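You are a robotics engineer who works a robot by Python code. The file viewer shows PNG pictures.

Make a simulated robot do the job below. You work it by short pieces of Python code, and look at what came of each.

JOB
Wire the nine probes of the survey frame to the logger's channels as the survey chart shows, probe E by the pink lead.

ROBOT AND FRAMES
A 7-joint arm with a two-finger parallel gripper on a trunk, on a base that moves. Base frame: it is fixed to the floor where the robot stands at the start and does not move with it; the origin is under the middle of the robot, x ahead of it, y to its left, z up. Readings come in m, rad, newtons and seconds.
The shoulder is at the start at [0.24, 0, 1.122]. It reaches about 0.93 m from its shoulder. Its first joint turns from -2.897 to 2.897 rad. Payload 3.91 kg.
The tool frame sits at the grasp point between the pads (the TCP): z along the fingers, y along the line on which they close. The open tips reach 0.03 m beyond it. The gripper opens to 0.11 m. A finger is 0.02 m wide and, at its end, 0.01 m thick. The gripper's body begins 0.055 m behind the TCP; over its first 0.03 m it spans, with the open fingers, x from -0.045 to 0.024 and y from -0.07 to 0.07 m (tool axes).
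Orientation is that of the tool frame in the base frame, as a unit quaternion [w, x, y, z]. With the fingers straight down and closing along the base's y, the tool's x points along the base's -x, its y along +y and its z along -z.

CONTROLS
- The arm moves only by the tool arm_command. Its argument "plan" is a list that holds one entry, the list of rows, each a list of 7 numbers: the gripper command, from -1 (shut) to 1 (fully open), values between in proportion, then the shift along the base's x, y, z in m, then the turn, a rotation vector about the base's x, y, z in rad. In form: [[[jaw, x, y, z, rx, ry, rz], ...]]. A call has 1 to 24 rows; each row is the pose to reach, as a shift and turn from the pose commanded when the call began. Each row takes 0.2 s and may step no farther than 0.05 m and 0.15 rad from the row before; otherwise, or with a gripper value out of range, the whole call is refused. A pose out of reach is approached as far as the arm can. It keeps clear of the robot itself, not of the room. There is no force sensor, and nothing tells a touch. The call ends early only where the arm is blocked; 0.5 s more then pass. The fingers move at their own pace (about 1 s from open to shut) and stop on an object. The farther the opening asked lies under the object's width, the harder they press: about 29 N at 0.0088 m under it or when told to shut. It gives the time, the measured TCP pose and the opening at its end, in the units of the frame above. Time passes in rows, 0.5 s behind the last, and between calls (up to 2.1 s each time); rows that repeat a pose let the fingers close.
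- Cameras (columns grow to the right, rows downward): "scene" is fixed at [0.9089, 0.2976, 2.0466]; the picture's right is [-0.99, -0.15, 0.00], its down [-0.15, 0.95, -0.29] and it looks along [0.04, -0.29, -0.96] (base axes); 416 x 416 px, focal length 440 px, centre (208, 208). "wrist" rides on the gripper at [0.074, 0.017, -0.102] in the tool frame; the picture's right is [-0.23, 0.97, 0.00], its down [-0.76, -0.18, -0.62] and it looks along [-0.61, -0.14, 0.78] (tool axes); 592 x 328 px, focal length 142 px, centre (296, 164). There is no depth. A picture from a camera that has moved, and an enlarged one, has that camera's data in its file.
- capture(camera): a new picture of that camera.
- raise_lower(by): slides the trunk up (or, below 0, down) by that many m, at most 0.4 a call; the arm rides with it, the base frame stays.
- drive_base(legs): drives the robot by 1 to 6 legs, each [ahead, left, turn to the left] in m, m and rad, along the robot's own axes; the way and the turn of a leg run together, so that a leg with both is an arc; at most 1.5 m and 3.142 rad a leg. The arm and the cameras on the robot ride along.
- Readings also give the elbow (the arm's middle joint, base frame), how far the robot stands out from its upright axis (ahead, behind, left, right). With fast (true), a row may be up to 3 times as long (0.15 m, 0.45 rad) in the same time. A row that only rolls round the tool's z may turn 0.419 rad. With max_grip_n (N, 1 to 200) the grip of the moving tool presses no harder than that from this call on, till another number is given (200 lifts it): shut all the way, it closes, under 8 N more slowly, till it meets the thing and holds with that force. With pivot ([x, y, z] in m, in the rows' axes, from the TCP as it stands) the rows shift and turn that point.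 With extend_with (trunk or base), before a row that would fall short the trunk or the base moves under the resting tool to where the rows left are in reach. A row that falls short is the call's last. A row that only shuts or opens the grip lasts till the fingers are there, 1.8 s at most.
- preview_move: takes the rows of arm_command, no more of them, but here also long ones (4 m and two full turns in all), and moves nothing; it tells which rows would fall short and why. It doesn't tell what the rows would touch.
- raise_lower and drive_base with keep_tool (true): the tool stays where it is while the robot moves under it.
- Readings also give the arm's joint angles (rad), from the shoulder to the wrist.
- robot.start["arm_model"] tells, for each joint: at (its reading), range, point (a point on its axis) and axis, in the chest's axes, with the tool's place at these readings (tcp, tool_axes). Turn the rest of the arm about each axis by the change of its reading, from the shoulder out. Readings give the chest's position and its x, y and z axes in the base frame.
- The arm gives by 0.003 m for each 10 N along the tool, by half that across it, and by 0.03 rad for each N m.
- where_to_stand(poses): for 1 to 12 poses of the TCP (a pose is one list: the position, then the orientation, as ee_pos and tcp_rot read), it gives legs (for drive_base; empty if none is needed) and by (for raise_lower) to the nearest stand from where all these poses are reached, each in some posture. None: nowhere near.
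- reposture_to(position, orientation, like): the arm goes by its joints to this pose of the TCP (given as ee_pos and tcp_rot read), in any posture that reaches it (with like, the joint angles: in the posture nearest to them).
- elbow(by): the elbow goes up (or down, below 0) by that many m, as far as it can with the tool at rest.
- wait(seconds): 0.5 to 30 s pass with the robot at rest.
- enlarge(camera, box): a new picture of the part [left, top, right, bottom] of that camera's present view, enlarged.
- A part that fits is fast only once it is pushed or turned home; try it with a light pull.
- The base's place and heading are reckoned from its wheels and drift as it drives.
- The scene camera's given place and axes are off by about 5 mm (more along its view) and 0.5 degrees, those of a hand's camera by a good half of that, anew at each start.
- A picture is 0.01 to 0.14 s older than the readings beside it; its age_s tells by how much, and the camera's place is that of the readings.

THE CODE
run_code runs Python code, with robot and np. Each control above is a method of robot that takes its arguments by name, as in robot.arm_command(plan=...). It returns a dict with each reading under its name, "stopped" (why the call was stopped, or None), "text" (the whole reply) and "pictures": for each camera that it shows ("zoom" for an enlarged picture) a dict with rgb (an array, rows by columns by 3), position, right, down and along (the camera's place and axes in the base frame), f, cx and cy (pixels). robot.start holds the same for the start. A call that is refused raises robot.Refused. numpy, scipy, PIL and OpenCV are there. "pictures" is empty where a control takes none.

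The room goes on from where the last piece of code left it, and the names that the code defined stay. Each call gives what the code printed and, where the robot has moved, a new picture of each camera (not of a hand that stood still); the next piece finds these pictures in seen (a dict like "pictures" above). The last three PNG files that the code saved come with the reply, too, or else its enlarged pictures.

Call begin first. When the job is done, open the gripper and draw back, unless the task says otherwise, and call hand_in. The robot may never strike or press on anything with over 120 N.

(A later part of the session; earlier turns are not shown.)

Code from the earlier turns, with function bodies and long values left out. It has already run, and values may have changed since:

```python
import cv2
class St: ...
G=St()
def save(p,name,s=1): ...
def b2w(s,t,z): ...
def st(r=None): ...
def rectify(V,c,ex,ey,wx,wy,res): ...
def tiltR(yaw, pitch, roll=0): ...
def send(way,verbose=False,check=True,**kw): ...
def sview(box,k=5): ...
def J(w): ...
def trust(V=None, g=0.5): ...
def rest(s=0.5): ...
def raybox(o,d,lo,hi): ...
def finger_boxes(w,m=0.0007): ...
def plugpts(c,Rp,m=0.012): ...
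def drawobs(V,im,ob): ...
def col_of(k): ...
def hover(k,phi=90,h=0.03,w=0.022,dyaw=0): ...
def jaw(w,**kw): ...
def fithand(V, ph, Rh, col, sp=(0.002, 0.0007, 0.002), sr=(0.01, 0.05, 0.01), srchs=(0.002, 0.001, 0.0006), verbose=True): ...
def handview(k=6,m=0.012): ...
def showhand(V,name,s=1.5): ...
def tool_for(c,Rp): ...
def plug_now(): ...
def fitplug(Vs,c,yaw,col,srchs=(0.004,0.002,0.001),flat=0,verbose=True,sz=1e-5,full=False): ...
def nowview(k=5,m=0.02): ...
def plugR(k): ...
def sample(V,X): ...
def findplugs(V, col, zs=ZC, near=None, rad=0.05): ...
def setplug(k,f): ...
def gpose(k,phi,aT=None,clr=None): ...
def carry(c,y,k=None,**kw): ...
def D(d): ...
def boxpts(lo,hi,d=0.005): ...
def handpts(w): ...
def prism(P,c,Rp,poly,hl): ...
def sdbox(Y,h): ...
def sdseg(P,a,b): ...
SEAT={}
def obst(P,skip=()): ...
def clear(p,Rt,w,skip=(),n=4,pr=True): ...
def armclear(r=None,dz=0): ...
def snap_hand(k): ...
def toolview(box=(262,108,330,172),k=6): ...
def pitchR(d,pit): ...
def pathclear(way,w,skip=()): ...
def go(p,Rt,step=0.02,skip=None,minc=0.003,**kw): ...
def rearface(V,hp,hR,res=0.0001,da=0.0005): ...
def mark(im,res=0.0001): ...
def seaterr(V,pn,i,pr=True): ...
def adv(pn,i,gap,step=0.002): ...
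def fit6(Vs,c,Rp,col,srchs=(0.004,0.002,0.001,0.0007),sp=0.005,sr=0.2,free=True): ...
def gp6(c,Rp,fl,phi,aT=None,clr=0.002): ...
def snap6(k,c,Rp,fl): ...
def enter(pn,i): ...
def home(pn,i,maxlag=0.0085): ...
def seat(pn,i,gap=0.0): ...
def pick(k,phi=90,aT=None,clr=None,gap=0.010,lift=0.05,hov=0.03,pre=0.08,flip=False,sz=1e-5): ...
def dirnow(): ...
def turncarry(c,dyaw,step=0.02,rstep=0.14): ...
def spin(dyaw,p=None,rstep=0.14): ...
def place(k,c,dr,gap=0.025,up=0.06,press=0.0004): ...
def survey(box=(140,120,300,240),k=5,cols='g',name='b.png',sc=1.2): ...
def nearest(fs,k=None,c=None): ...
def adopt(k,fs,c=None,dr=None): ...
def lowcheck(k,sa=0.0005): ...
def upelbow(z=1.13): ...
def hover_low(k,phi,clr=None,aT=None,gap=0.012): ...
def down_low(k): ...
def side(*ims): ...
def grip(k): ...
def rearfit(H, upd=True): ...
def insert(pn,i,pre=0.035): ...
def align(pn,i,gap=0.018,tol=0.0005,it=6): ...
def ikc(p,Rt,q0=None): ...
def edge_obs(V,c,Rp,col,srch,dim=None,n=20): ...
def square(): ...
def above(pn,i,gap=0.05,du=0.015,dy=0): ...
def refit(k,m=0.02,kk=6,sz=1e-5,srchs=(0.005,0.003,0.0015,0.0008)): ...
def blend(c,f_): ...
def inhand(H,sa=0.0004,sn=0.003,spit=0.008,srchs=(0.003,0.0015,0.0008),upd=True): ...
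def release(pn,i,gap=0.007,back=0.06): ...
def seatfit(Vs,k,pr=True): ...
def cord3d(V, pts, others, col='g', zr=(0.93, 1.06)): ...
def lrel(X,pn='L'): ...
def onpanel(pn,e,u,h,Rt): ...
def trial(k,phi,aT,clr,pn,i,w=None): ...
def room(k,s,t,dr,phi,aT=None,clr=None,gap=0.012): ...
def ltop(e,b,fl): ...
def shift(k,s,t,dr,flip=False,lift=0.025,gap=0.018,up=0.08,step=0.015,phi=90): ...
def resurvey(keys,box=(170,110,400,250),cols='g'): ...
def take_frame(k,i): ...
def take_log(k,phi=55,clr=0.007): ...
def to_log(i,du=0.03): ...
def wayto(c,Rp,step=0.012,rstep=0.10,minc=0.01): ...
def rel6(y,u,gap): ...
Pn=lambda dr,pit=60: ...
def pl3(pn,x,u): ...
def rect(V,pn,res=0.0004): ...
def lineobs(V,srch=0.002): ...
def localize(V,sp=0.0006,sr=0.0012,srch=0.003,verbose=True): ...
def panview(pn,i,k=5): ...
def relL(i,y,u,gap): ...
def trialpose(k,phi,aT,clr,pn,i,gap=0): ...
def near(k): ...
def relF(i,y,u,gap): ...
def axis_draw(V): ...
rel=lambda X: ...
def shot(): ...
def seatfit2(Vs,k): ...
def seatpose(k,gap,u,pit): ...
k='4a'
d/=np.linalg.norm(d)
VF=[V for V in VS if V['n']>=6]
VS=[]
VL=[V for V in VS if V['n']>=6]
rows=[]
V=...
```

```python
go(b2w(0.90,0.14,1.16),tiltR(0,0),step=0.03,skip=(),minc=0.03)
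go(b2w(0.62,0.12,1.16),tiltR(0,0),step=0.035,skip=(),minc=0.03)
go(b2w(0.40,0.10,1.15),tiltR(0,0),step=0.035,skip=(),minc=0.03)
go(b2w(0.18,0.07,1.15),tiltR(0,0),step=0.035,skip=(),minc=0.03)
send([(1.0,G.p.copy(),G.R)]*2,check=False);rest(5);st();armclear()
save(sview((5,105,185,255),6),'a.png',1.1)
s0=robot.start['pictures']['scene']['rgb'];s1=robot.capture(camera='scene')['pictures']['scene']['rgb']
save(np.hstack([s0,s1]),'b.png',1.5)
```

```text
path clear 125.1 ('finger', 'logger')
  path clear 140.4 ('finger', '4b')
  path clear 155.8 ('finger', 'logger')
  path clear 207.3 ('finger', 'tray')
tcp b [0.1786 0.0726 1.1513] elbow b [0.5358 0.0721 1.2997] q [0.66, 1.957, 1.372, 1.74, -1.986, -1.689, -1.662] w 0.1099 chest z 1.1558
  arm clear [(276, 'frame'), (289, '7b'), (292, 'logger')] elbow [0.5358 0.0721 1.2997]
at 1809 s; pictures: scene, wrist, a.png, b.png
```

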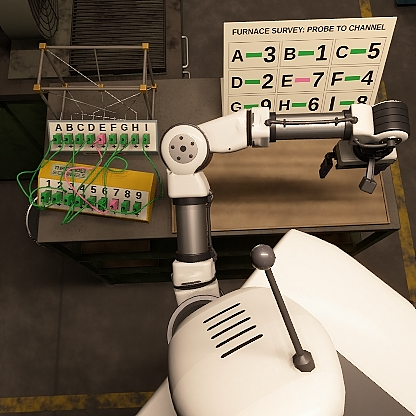

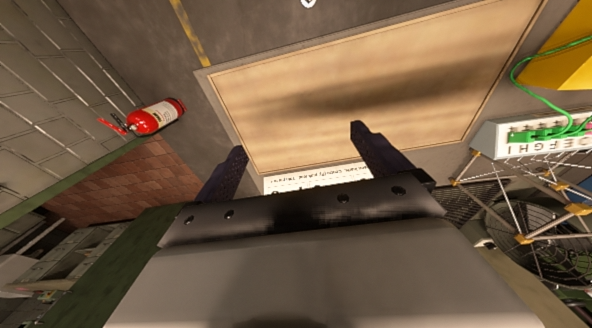

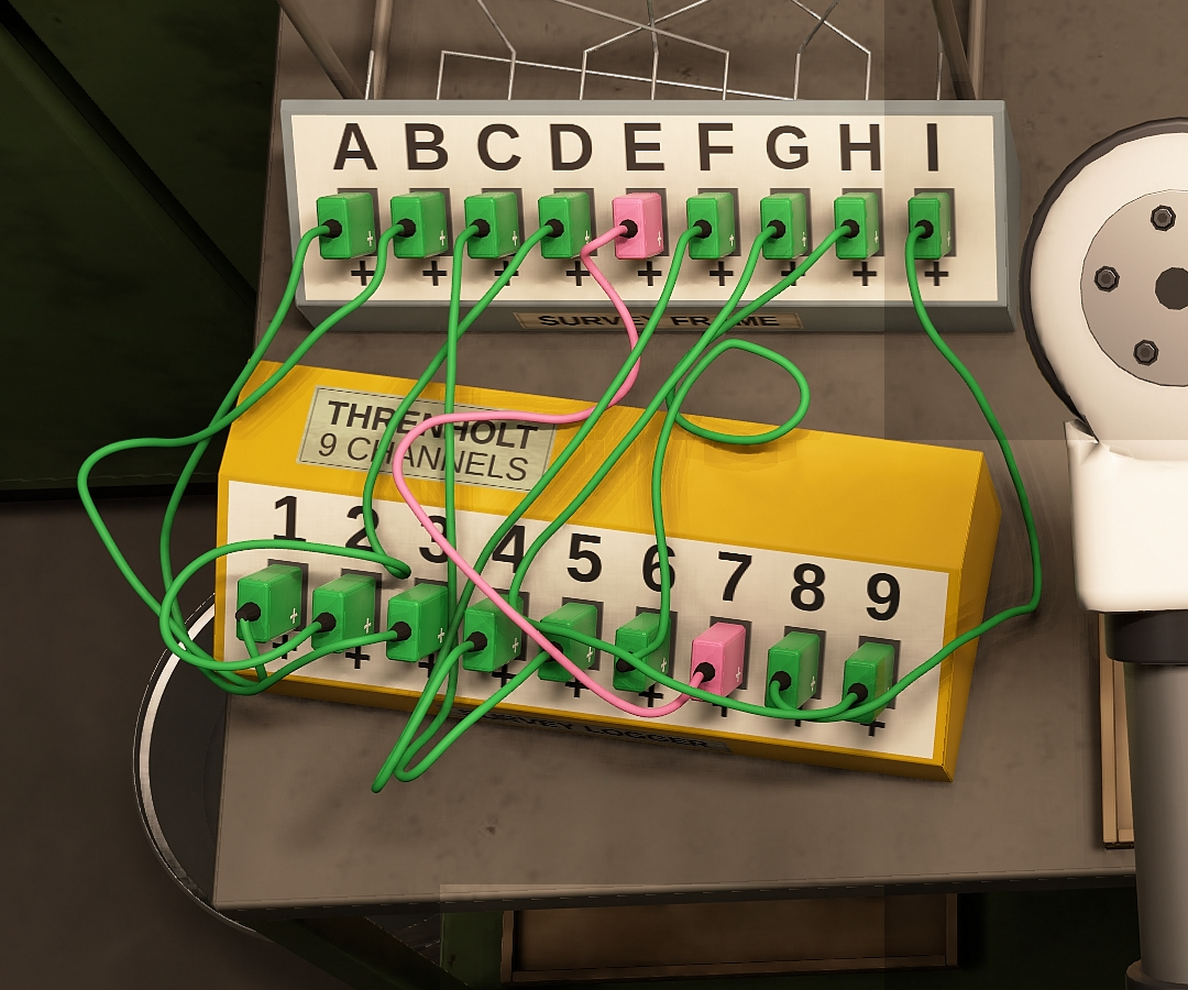

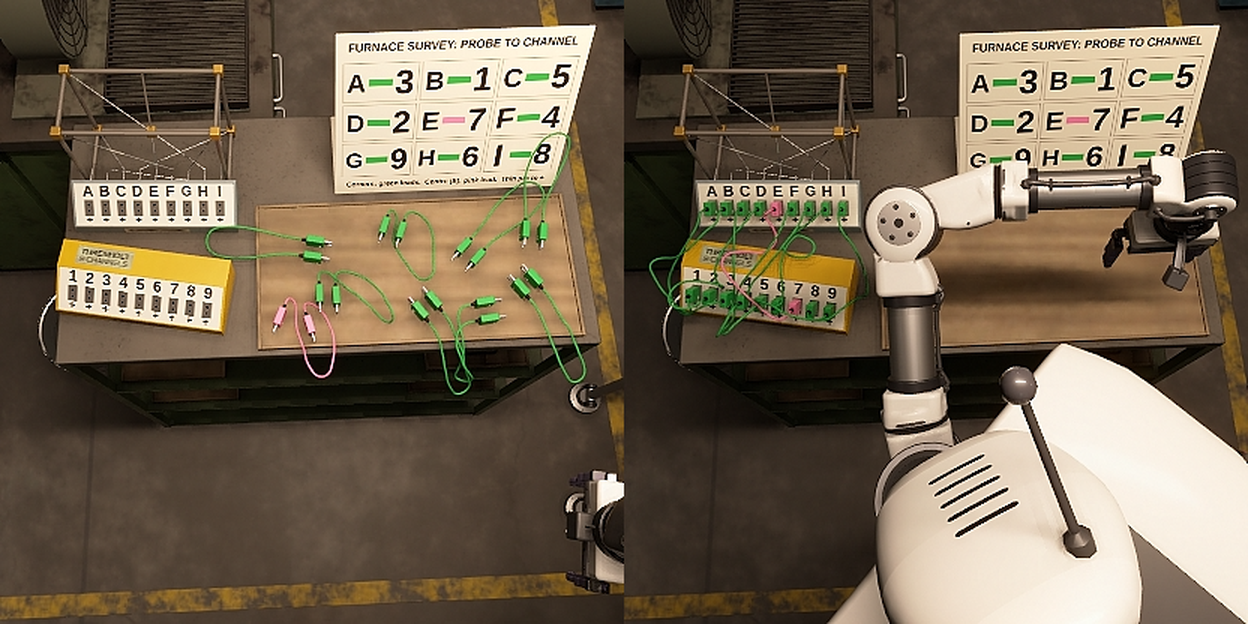

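Request:
hand_in()

```text
Handed in.
```

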